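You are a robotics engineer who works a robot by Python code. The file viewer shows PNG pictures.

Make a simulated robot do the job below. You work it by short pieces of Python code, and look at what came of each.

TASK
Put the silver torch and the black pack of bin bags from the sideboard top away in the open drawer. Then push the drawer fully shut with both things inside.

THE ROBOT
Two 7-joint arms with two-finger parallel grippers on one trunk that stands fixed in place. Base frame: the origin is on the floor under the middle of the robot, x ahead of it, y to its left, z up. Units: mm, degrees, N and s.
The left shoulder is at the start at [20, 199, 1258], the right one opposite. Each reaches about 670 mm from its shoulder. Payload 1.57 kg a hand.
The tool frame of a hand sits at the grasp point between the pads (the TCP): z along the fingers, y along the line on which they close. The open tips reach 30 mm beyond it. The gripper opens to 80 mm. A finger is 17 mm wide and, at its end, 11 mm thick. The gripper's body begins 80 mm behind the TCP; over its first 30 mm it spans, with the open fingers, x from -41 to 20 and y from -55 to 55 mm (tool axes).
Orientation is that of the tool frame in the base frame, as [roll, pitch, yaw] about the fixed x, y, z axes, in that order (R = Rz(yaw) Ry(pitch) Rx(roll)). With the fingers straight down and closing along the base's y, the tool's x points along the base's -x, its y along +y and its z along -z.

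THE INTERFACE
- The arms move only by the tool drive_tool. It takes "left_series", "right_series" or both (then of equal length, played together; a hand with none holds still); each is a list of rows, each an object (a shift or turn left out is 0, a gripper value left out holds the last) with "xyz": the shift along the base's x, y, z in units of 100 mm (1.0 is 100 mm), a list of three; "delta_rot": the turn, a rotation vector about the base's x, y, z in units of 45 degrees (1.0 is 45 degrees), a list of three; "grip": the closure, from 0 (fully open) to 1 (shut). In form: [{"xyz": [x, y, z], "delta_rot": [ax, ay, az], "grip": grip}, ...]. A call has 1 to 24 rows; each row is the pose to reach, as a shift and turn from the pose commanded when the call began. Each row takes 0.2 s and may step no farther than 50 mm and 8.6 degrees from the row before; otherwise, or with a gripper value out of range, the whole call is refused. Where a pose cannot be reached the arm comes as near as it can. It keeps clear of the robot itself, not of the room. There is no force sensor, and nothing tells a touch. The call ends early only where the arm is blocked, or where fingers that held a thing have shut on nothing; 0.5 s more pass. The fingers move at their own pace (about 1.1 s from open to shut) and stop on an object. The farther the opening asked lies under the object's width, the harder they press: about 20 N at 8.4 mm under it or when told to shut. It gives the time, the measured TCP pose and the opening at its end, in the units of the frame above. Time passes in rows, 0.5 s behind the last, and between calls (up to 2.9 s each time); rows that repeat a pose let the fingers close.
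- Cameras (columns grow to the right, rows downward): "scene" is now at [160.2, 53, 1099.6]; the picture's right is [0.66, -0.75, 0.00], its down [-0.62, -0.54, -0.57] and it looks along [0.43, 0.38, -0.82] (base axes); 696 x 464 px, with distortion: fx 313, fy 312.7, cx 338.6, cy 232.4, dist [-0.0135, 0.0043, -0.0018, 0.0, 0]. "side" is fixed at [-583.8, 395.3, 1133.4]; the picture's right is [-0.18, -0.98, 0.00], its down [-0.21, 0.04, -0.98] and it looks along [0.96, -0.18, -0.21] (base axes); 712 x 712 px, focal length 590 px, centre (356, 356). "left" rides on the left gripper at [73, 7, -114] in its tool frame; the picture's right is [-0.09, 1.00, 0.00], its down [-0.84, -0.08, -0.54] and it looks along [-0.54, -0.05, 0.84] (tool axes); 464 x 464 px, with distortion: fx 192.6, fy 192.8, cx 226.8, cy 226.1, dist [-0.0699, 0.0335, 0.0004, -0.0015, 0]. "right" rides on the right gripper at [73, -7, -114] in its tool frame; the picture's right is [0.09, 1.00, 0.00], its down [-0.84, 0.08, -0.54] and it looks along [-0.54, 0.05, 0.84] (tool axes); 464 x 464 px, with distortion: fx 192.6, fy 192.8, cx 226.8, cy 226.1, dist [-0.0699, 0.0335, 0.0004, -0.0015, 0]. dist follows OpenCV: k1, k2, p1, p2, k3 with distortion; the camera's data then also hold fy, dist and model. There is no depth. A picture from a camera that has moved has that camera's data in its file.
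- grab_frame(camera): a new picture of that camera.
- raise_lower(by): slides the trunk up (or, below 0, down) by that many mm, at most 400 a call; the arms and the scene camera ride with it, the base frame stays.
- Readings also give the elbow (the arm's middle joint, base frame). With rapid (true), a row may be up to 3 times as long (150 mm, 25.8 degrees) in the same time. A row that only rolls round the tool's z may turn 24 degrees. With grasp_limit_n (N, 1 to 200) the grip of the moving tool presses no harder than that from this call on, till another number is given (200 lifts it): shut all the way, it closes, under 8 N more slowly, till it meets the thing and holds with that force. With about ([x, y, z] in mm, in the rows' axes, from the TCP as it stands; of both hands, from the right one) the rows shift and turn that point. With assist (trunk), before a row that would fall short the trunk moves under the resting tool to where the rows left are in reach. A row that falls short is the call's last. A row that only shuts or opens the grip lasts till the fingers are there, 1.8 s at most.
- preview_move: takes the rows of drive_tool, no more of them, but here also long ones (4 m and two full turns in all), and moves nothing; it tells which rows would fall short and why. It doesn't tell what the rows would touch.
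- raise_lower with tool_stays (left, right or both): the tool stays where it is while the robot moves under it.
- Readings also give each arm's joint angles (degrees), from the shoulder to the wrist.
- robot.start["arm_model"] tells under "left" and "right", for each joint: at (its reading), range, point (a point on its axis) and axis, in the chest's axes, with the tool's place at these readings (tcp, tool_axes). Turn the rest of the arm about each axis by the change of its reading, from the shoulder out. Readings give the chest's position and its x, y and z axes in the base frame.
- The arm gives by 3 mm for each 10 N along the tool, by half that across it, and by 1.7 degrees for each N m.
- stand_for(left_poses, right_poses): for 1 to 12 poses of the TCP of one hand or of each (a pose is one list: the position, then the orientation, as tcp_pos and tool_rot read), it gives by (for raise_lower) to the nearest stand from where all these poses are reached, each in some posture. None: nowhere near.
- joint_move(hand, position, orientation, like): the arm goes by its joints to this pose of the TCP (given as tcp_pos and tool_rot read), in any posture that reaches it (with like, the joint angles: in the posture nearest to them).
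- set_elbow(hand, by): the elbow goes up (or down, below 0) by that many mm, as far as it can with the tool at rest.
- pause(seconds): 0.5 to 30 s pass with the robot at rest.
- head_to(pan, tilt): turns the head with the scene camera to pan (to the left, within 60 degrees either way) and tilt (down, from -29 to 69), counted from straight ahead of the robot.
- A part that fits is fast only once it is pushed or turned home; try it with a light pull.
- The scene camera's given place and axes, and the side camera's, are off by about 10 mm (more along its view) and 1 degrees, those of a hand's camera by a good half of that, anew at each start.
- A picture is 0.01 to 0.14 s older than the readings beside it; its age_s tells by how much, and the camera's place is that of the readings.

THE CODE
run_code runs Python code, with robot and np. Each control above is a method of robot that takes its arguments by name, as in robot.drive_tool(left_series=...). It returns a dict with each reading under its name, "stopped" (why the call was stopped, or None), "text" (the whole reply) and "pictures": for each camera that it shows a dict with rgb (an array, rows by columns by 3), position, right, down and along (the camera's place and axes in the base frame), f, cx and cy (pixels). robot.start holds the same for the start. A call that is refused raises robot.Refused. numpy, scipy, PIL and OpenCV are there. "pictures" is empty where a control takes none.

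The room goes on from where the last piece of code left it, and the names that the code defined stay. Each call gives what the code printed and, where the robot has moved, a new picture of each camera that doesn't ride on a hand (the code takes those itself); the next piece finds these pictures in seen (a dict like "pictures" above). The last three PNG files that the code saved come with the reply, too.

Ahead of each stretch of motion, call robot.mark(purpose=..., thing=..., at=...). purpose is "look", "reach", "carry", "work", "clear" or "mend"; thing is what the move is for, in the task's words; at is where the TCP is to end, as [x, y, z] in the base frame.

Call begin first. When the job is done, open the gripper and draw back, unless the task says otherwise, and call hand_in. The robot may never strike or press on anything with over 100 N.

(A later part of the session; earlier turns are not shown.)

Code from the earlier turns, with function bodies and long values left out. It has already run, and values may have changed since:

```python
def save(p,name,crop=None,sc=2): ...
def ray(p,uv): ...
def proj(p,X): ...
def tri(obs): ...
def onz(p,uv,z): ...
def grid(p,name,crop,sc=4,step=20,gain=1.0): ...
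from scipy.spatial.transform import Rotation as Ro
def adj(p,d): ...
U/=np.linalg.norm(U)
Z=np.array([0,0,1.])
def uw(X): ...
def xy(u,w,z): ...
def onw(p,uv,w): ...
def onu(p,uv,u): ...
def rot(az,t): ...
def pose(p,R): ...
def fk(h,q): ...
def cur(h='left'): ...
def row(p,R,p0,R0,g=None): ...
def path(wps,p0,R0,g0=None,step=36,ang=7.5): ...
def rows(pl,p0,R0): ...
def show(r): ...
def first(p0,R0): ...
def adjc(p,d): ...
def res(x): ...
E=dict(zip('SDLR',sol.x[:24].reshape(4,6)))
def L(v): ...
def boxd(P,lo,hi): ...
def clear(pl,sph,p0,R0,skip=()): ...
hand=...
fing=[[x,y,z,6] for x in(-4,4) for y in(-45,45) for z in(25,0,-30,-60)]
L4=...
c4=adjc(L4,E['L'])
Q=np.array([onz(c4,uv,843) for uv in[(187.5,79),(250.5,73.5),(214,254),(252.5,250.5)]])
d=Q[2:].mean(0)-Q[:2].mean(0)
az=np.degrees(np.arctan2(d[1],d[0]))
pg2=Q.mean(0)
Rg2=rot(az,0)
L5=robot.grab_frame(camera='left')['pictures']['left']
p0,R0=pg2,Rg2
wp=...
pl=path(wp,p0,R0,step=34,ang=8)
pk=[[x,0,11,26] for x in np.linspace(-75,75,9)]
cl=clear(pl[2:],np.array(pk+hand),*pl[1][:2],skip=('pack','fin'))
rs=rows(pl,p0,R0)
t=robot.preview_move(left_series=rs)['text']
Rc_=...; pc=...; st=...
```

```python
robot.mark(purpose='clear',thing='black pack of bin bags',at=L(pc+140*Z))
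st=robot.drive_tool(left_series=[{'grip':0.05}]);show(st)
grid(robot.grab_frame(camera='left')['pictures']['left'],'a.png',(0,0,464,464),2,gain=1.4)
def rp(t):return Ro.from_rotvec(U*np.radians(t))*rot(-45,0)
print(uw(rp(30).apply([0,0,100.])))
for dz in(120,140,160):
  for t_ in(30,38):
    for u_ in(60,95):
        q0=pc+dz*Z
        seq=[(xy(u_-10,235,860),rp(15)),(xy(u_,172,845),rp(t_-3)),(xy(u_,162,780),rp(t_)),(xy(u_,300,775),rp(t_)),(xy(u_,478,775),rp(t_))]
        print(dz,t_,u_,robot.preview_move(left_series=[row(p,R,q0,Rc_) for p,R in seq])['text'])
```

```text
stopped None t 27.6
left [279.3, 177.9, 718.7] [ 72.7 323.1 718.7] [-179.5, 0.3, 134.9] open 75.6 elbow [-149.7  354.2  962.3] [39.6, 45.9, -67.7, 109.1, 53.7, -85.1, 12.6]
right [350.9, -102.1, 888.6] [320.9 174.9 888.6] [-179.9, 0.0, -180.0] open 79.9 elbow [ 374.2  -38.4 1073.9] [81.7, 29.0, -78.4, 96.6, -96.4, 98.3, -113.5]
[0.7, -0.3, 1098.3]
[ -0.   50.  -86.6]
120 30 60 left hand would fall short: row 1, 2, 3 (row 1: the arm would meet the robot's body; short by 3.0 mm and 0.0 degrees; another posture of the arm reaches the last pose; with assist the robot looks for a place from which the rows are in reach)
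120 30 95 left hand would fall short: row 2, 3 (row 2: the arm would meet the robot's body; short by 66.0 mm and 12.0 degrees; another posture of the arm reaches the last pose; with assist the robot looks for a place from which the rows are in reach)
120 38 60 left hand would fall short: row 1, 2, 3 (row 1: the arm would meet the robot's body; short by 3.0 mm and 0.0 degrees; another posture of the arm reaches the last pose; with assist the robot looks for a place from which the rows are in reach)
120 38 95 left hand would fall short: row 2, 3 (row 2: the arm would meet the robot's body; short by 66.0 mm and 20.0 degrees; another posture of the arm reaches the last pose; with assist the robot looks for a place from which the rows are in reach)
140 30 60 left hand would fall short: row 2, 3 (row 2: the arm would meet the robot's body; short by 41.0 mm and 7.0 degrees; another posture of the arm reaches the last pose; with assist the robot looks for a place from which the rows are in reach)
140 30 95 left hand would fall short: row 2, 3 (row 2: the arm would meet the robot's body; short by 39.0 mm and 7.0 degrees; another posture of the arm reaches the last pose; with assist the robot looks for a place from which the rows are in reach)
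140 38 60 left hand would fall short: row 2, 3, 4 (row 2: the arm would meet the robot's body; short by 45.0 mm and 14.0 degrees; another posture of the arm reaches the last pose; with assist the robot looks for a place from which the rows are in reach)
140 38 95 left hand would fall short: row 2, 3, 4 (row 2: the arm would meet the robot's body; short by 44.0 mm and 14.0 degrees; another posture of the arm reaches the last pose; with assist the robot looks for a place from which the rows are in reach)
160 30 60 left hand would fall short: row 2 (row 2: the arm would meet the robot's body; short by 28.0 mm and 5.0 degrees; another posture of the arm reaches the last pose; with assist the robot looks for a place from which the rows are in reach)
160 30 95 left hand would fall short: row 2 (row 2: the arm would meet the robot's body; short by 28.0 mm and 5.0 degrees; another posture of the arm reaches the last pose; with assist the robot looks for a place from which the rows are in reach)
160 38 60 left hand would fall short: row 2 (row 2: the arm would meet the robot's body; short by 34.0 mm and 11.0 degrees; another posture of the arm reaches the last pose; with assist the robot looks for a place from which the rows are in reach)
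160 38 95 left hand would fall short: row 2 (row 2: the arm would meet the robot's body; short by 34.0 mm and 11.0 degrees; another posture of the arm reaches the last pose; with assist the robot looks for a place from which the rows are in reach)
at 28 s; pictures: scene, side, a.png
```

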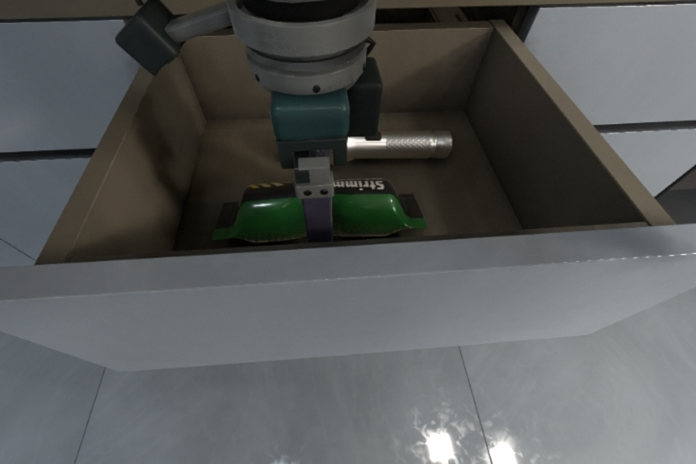

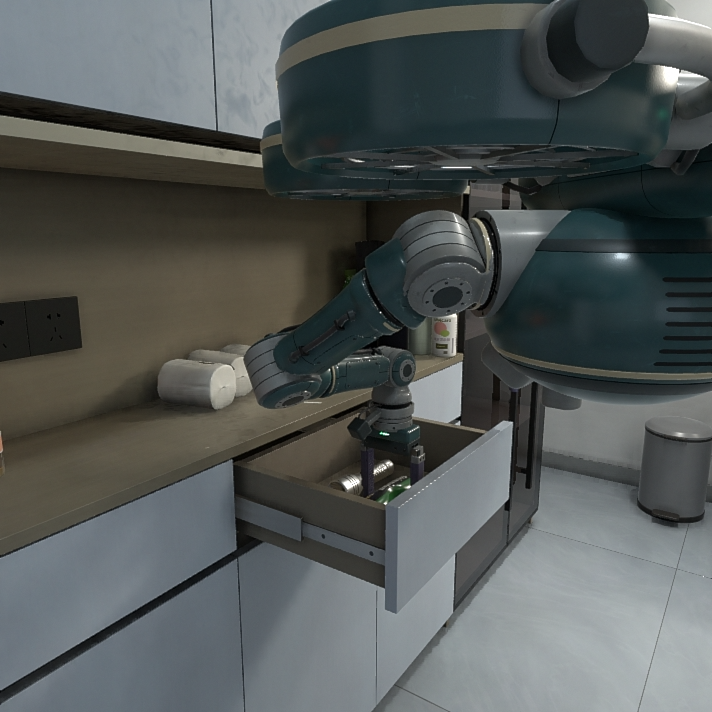

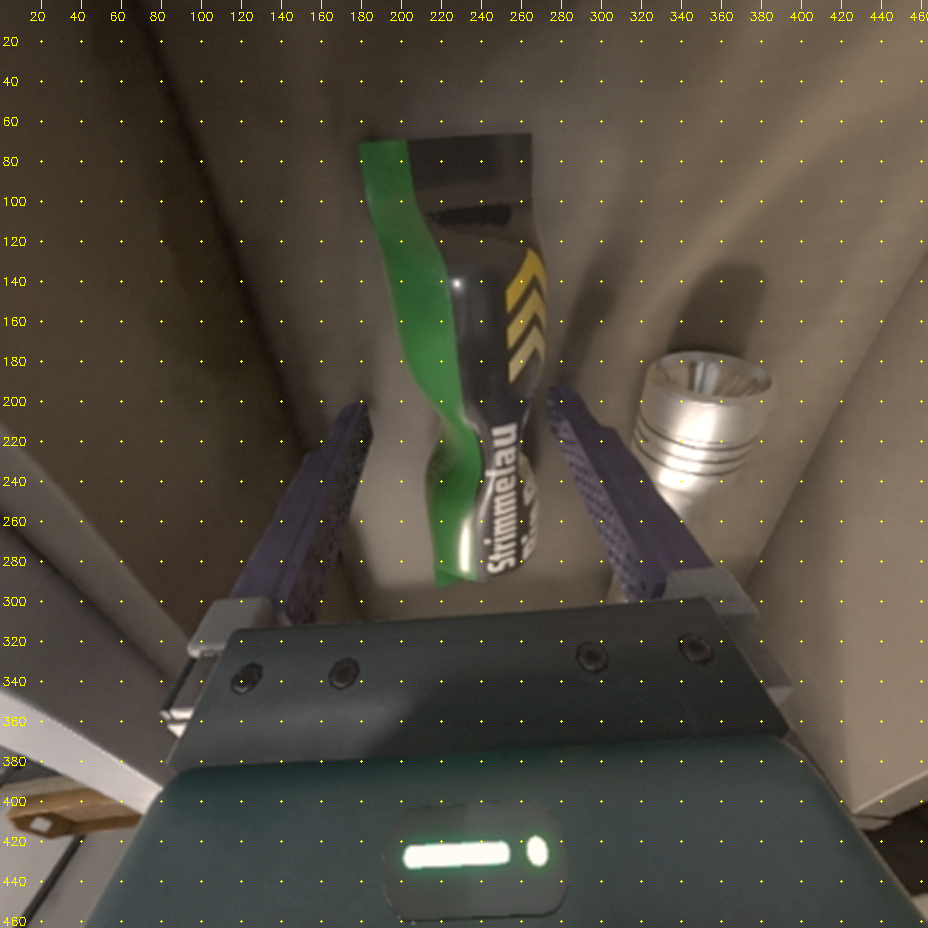

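```python
def pushplan(dz,u_,t_):
    q0=pc+dz*Z
    w1=[(xy(u_+3,245,848),rp(3),.6),(xy(u_,186,838),rp(8),1),(xy(u_,172,800),rp(18),1),(xy(u_,178,775),rp(t_),1)]
    return q0,w1,path(w1,q0,Rc_,0.05,step=32)
for dz in(160,180,200):
    for u_ in(30,60,85):
        q0,w1,pl=pushplan(dz,u_,25)
        rs=rows(pl,q0,Rc_)+[row(xy(u_,300,775),rp(30),q0,Rc_),row(xy(u_,478,775),rp(35),q0,Rc_)]
        print(dz,u_,len(pl),robot.preview_move(left_series=rs)['text'])
```

```text
160 30 9 every row is in reach
160 60 9 every row is in reach
160 85 9 every row is in reach
180 30 9 every row is in reach
180 60 9 every row is in reach
180 85 9 every row is in reach
200 30 9 every row is in reach
200 60 9 every row is in reach
200 85 9 every row is in reach
at 28 s; pictures: scene, side
```

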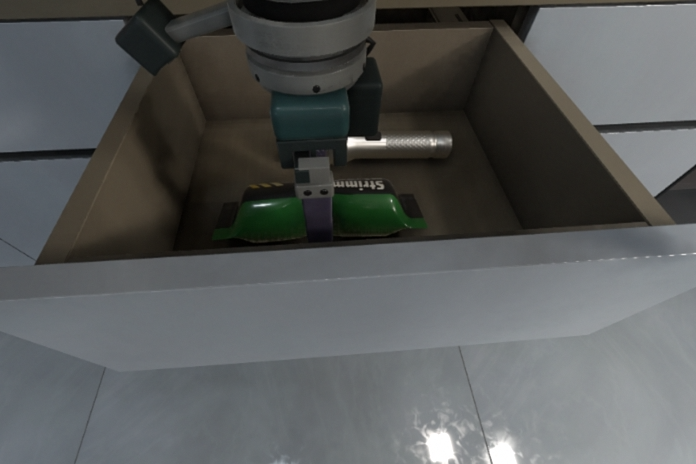

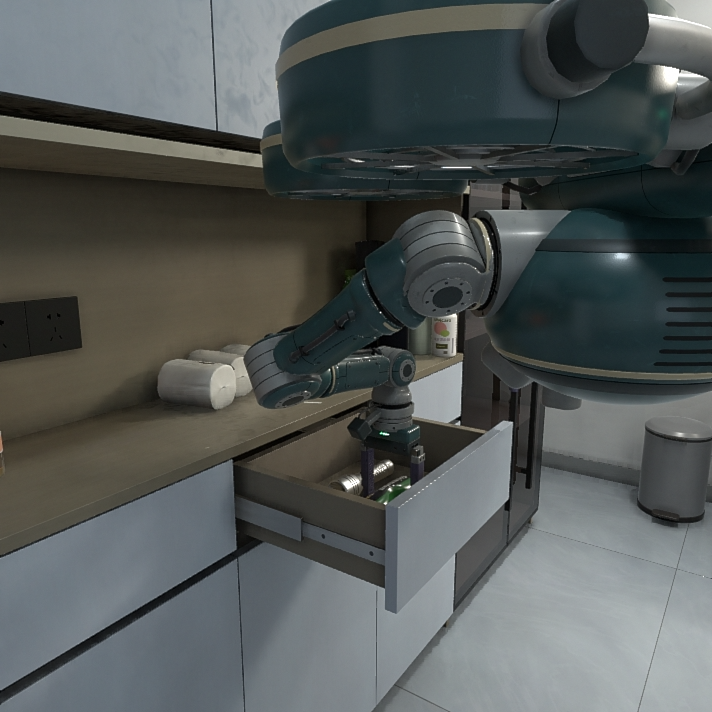

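```python
robot.mark(purpose='clear',thing='black pack of bin bags',at=L(pc+170*Z))
st=robot.raise_lower(by=170);show(st)
assert not st['stopped']
grid(robot.grab_frame(camera='left')['pictures']['left'],'a.png',(0,0,464,464),2,gain=1.4)
p0,R0=cur()
w1=[(xy(72,245,852),rp(3)),(xy(70,182,842),rp(8)),(xy(70,168,802),rp(18)),(xy(70,176,772),rp(27))]
pl=[(p,R,1.0) for p,R,_ in path(w1,p0,R0,step=28)]
f2=[[x,y,z,6] for x in(-4,4) for y in(-6,6) for z in(25,0,-30,-60)]
cl=clear(pl,np.array(f2+hand),p0,R0,skip=('pack','fin'));print(cl,len(pl))
rs=rows(pl,p0,R0)
t=robot.preview_move(left_series=rs+[row(xy(70,300,772),rp(30),p0,R0),row(xy(70,478,772),rp(33),p0,R0)])['text'];print(t)
if t.startswith('every') and min(cl.values())>=9:
    robot.mark(purpose='reach',thing='drawer',at=L(w1[-1][0]))
    st=robot.drive_tool(left_series=rs);show(st);pc,Rc_=w1[-1]
    L7=robot.grab_frame(camera='left')['pictures']['left']
    grid(L7,'b.png',(0,0,464,464),2,gain=1.2)
    grid(robot.grab_frame(camera='right')['pictures']['right'],'c.png',(0,0,464,464),2,gain=1.4)
```

```text
stopped None t 30.6
left [278.0, 179.1, 889.3] [ 71.  323.  889.3] [-179.4, 0.3, 134.9] open 75.6 elbow [-148.9  351.6 1127.1] [38.6, 45.7, -66.4, 108.9, 53.3, -85.5, 12.0]
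right [351.5, -101.0, 1059.7] [ 320.5  176.1 1059.7] [-179.9, 0.0, -180.0] open 79.9 elbow [ 378.5  -37.3 1239.1] [81.6, 28.9, -78.3, 96.6, -96.5, 98.3, -113.5]
[0.7, -0.9, 1268.4]
{'top': 167, 'left': 131, 'right': 183, 'front': 12, 'rolls': 275} 10
every row is in reach
stopped None t 33.1
left [174.2, 74.6, 769.1] [ 71.  175.7 769.1] [152.5, 0.1, 135.2] open 0.1 elbow [ -78.8  220.9 1042.5] [19.3, 9.1, -95.2, 84.2, 0.1, -94.3, 47.2]
right [351.5, -101.0, 1060.2] [ 320.5  176.1 1060.2] [-179.9, 0.0, -180.0] open 79.9 elbow [ 375.8  -38.  1241.7] [81.6, 28.9, -78.3, 96.6, -96.5, 98.4, -113.5]
[0.7, -0.9, 1268.4]
at 33 s; pictures: scene, side, a.png, b.png, c.png
```

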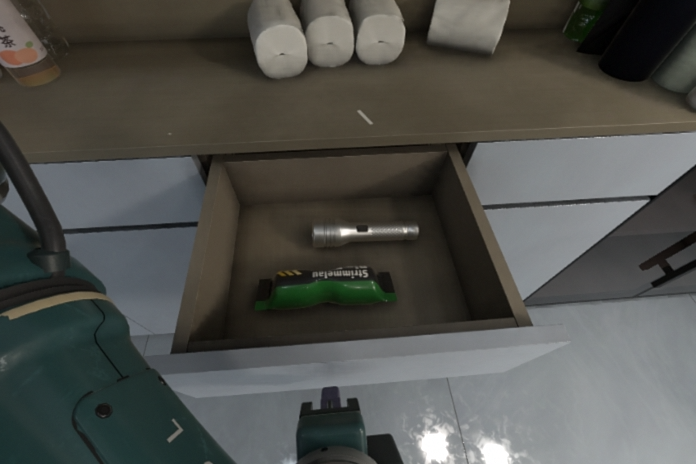

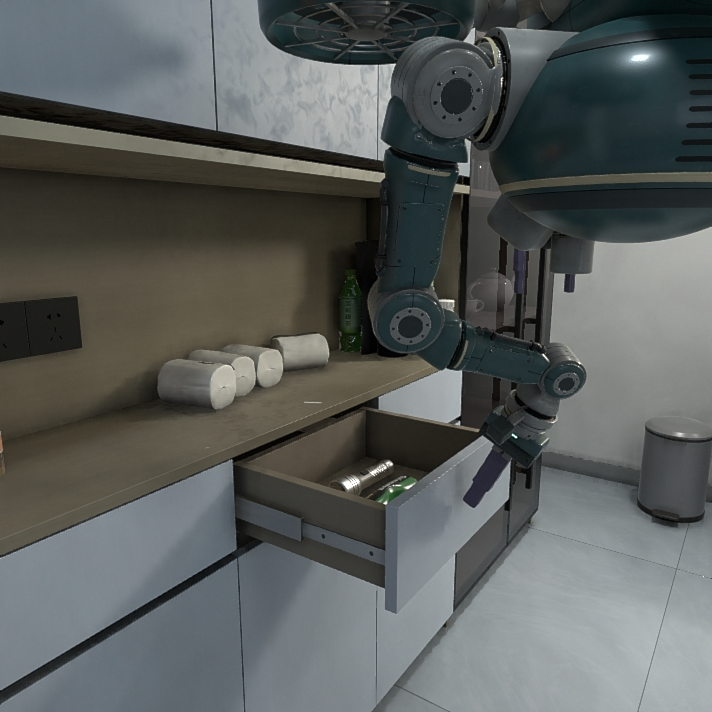

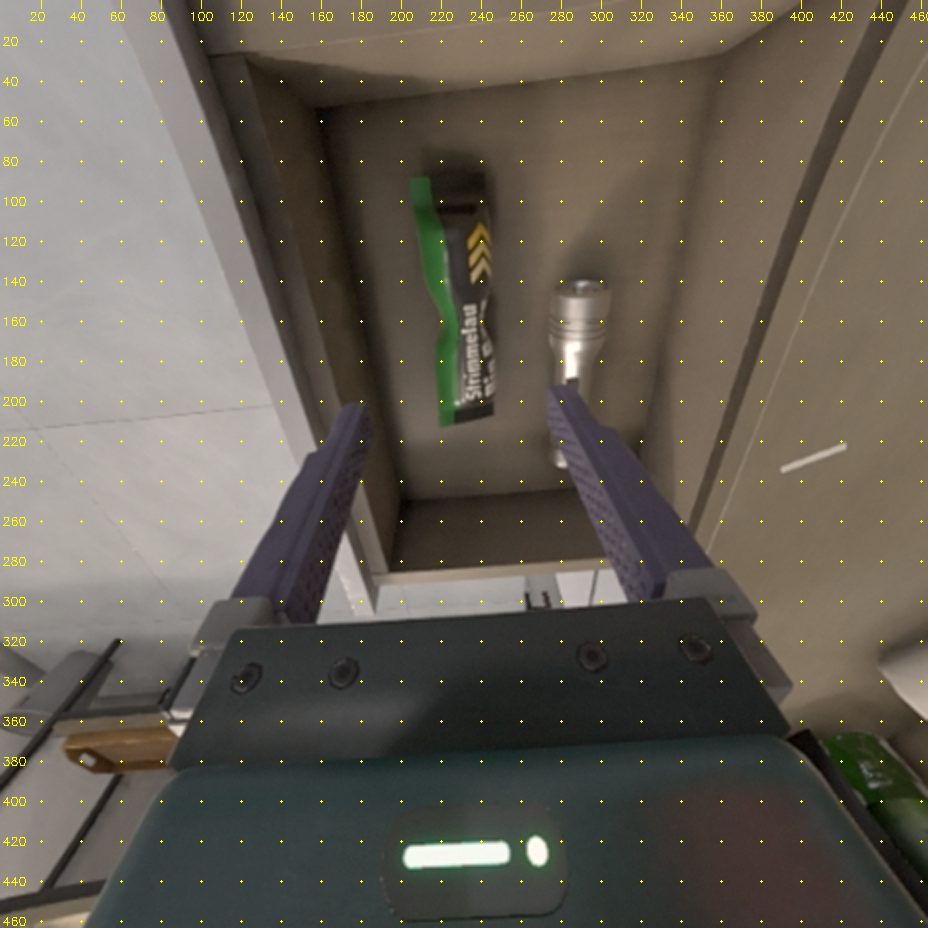

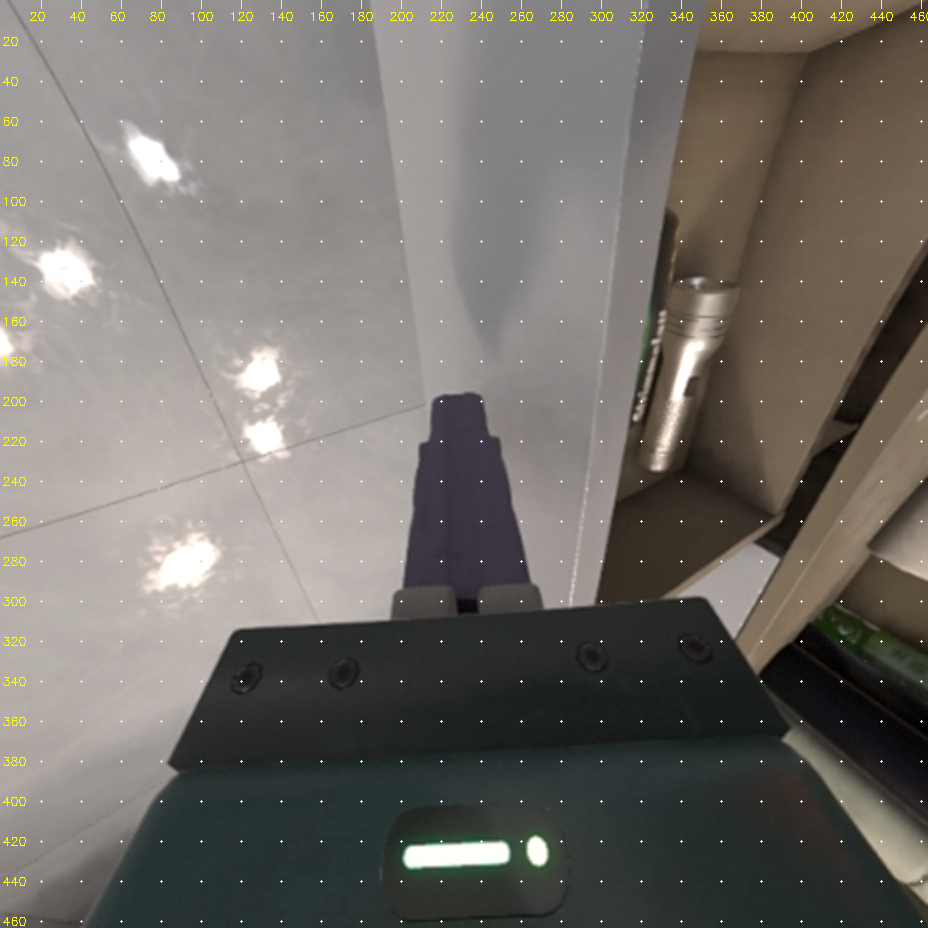

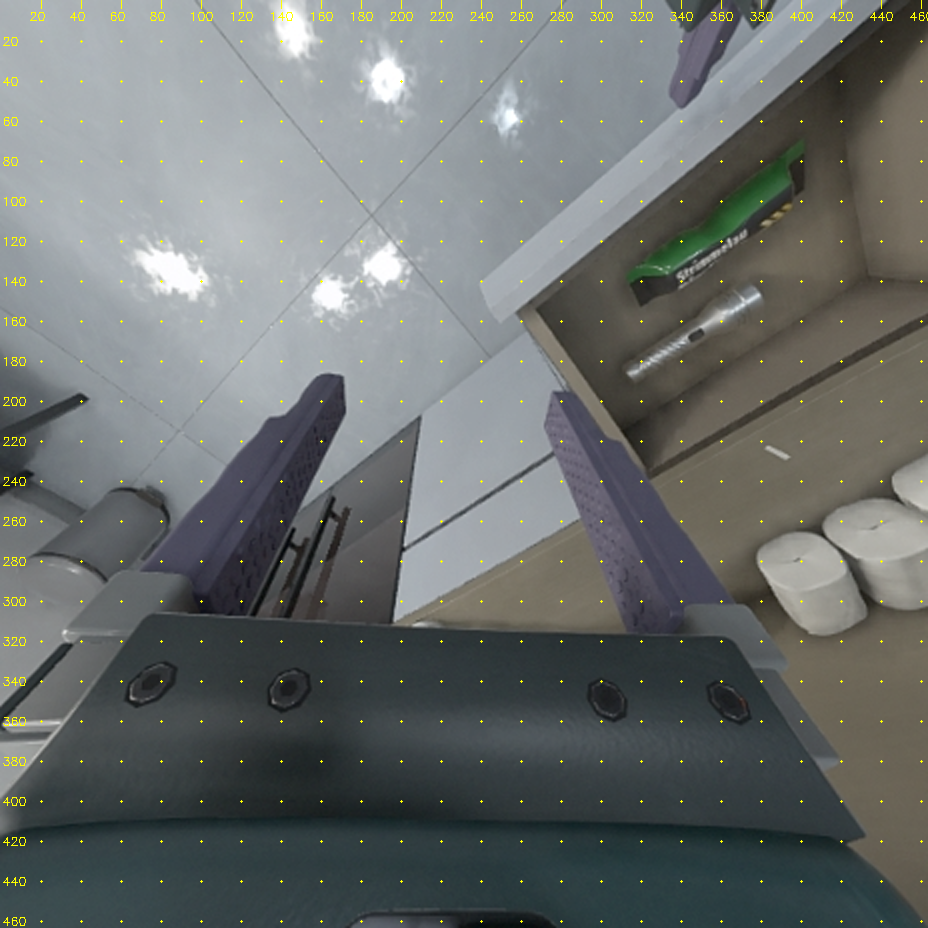

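```python
p0,R0=pc,Rc_
n=22;k=np.arange(1,n+1)/n;k=k*k*(3-2*k)
pl=[(xy(70,176+(472-176)*a,772),rp(27+6*a),None) for a in k]
rs=rows(pl,p0,R0)
t=robot.preview_move(left_series=rs)['text'];print(t)
if t.startswith('every'):
    robot.mark(purpose='work',thing='drawer',at=L(pl[-1][0]))
    st=robot.drive_tool(left_series=rs);show(st);pc,Rc_=pl[-1][:2]
    L8=robot.grab_frame(camera='left')['pictures']['left']
    grid(L8,'a.png',(0,0,464,464),2,gain=1.2)
    grid(robot.grab_frame(camera='side')['pictures']['side'],'b.png',(190,350,430,590),4,gain=1.3)
    grid(robot.grab_frame(camera='right')['pictures']['right'],'c.png',(240,100,464,290),4,gain=1.2)
```

```text
every row is in reach
stopped None t 37.8
left [381.3, 284.0, 771.8] [ 70.3 470.2 771.8] [147.0, -0.1, 135.0] open 0.1 elbow [ -91.1  321.1 1098.3] [39.0, 29.0, -85.2, 59.4, 16.6, -56.1, 20.0]
right [351.0, -101.5, 1059.8] [ 320.5  175.4 1059.8] [-179.9, 0.0, -180.0] open 79.9 elbow [ 375.8  -38.  1241.7] [81.6, 29.0, -78.3, 96.6, -96.5, 98.3, -113.6]
[0.2, -1.1, 1268.7]
at 38 s; pictures: scene, side, a.png, b.png, c.png
```

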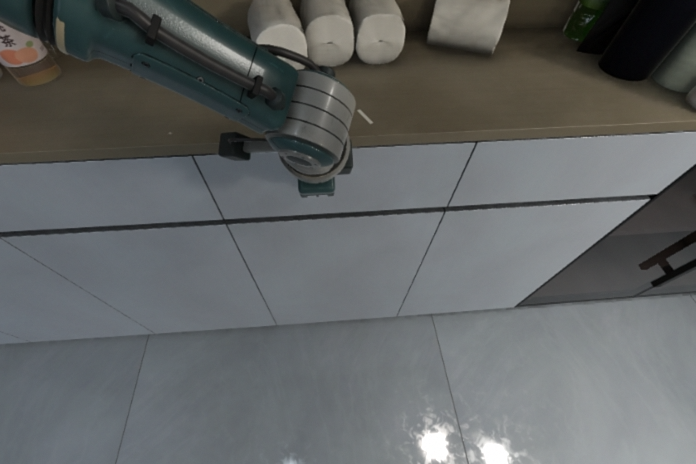

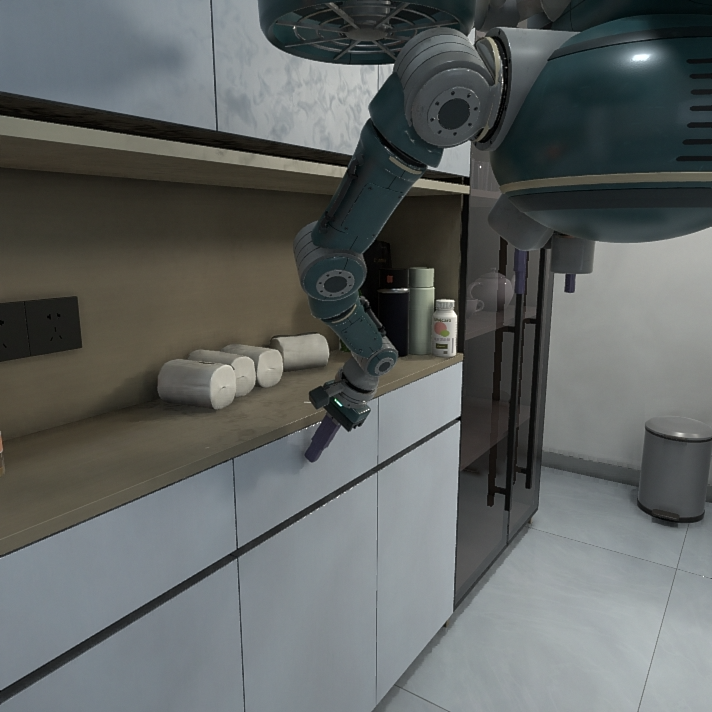

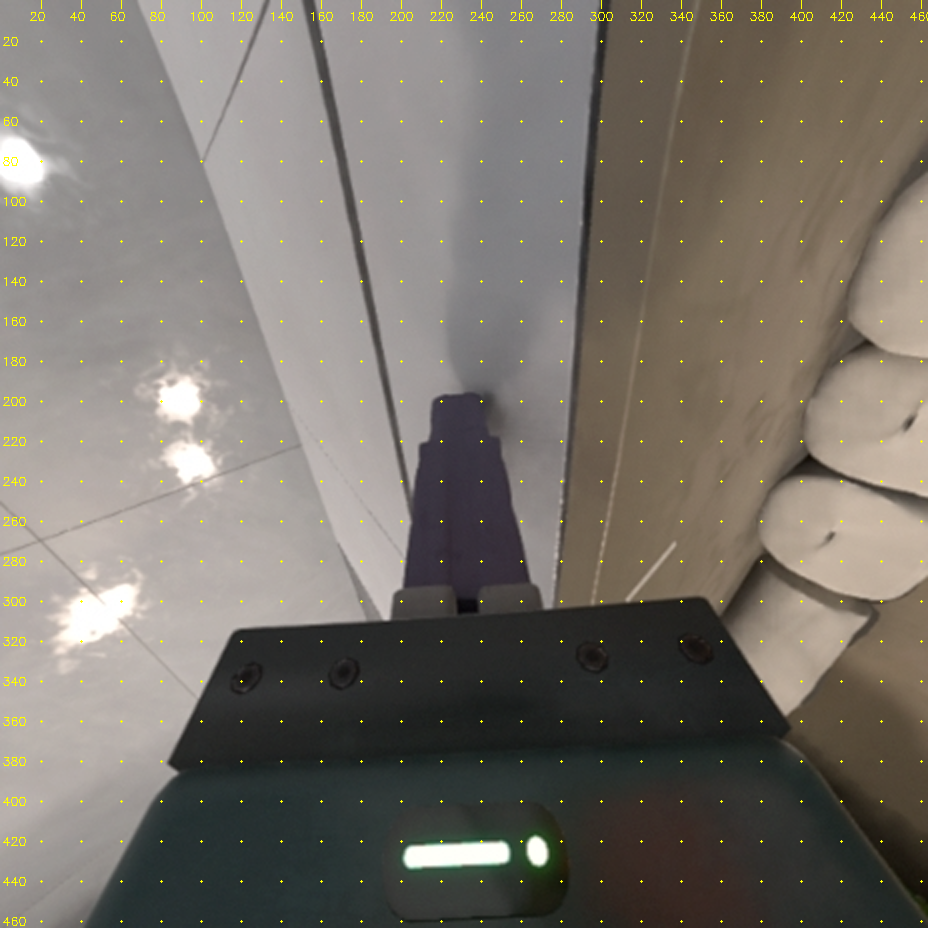

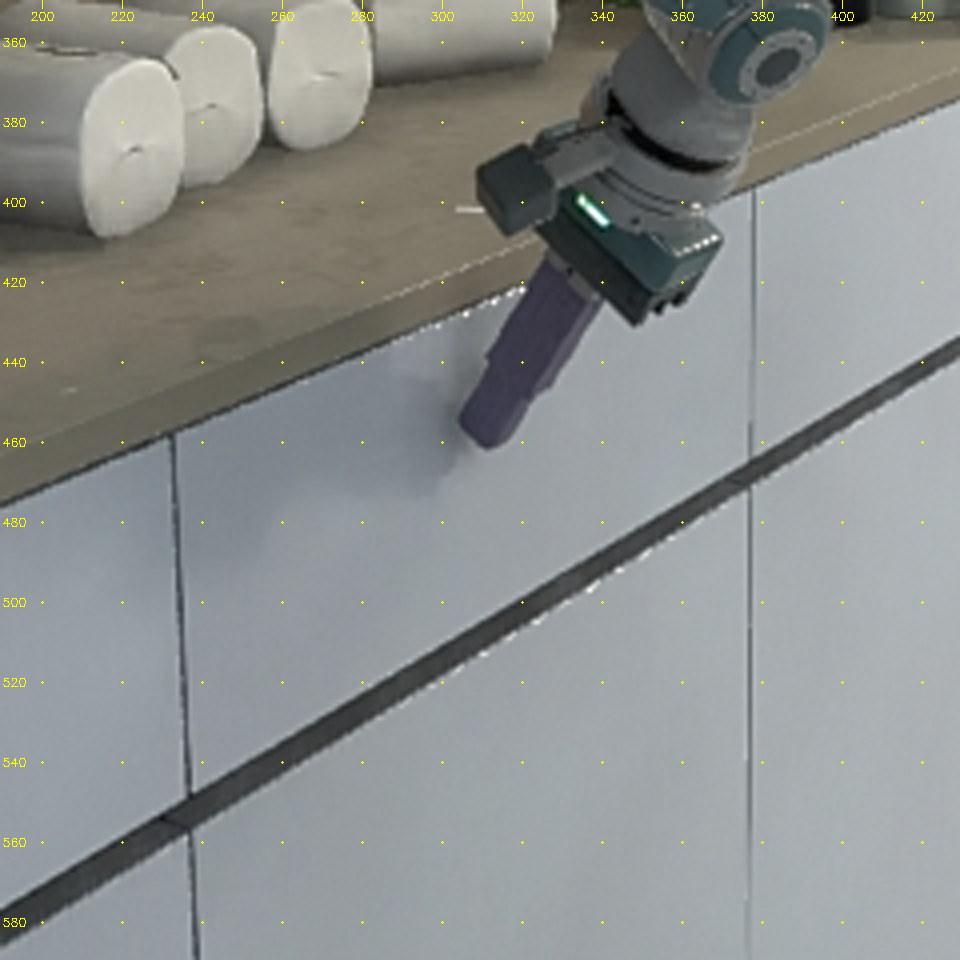

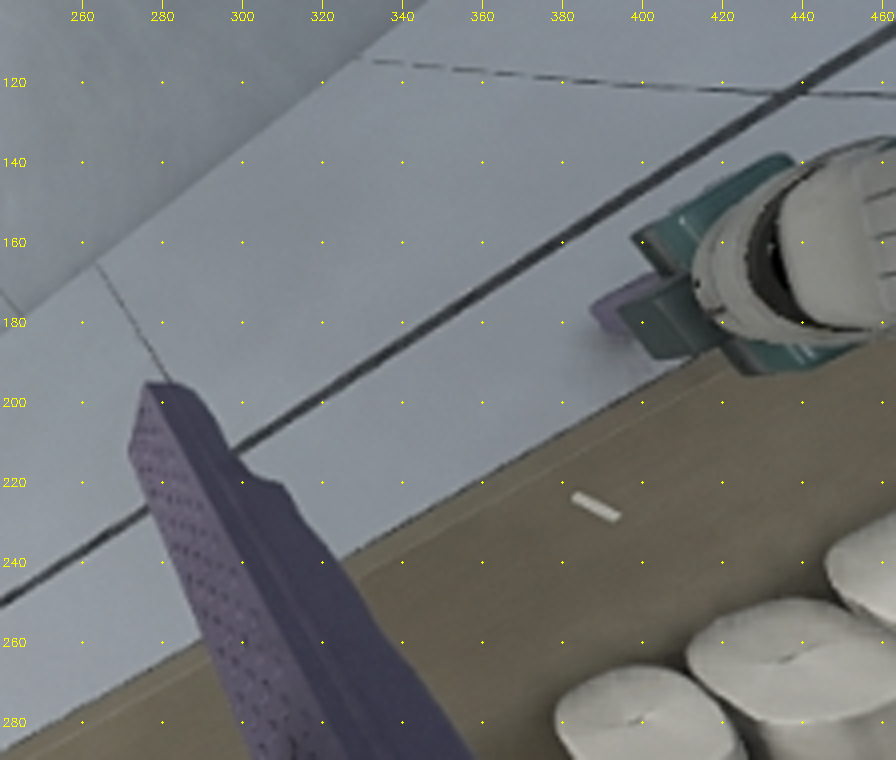

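```python
p0,R0=pc,Rc_
pe=xy(70,350,825)
pl=path([(pe,rp(28))],p0,R0,step=30)
pl=[(p,R,1.0 if i<1 else 0.0) for i,(p,R,_) in enumerate(pl)]
rs=rows(pl,p0,R0)
t=robot.preview_move(left_series=rs)['text'];print(t)
if t.startswith('every'):
    robot.mark(purpose='clear',thing='drawer',at=L(pe))
    st=robot.drive_tool(left_series=rs);show(st)
    grid(robot.grab_frame(camera='scene')['pictures']['scene'],'a.png',(160,110,510,260),4,gain=1.2)
    grid(robot.grab_frame(camera='side')['pictures']['side'],'b.png',(190,350,430,590),4,gain=1.3)
```

```text
every row is in reach
stopped None t 39.7
left [295.7, 198.9, 825.7] [ 69.6 349.5 825.7] [151.3, 0.0, 135.2] open 80.2 elbow [-119.   323.6 1099.9] [36.4, 35.1, -87.2, 99.4, 15.0, -85.8, 32.3]
right [351.6, -101.2, 1060.0] [ 320.7  176.  1060. ] [-179.9, 0.0, -180.0] open 79.9 elbow [ 375.8  -38.  1241.7] [81.5, 29.0, -78.3, 96.6, -96.6, 98.3, -113.6]
[0.4, -0.2, 1269.8]
at 40 s; pictures: scene, side, a.png, b.png
```

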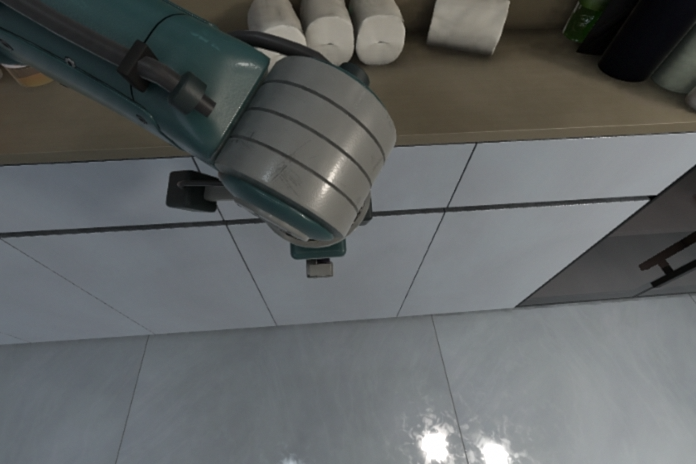

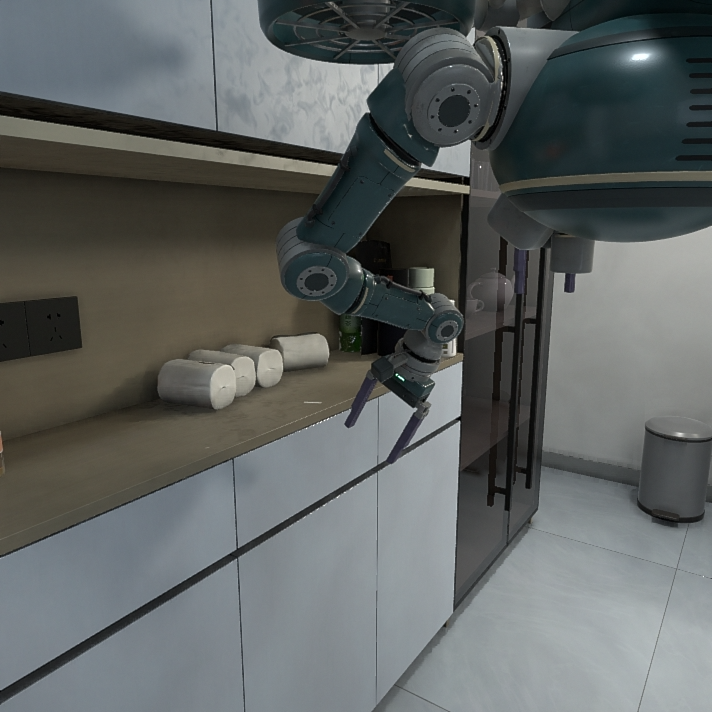

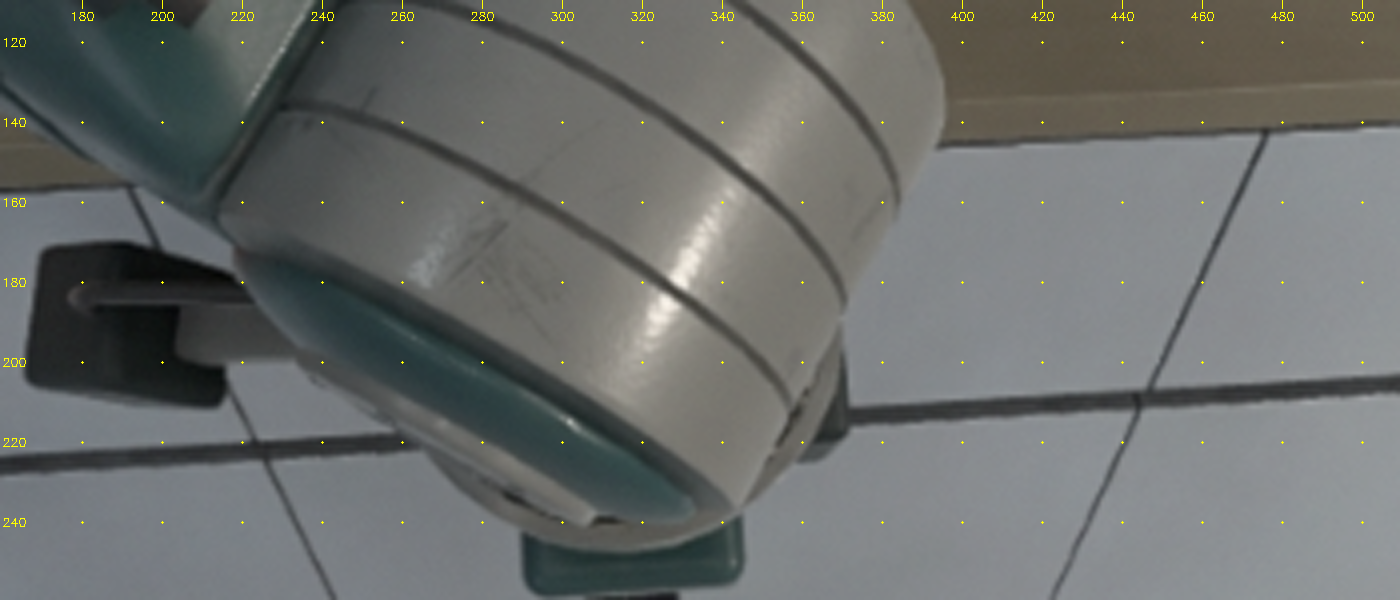

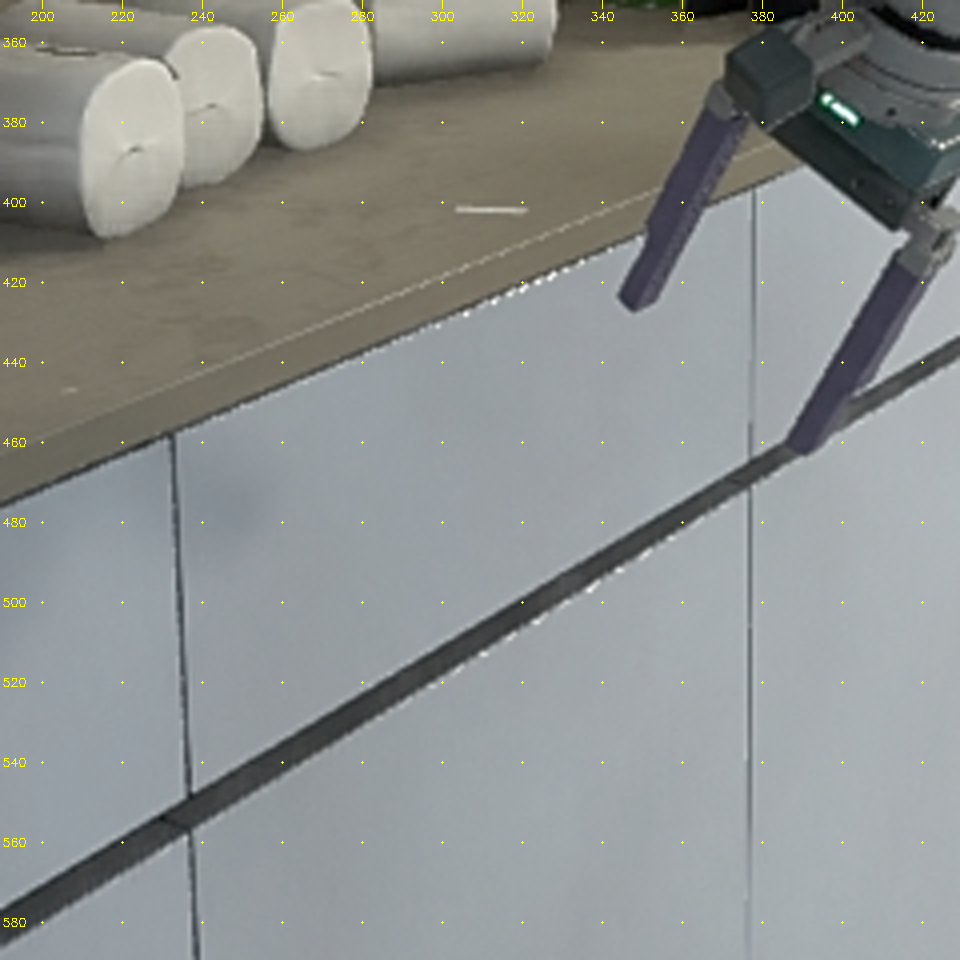

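Request:
hand_in()

```text
Handed in.
```

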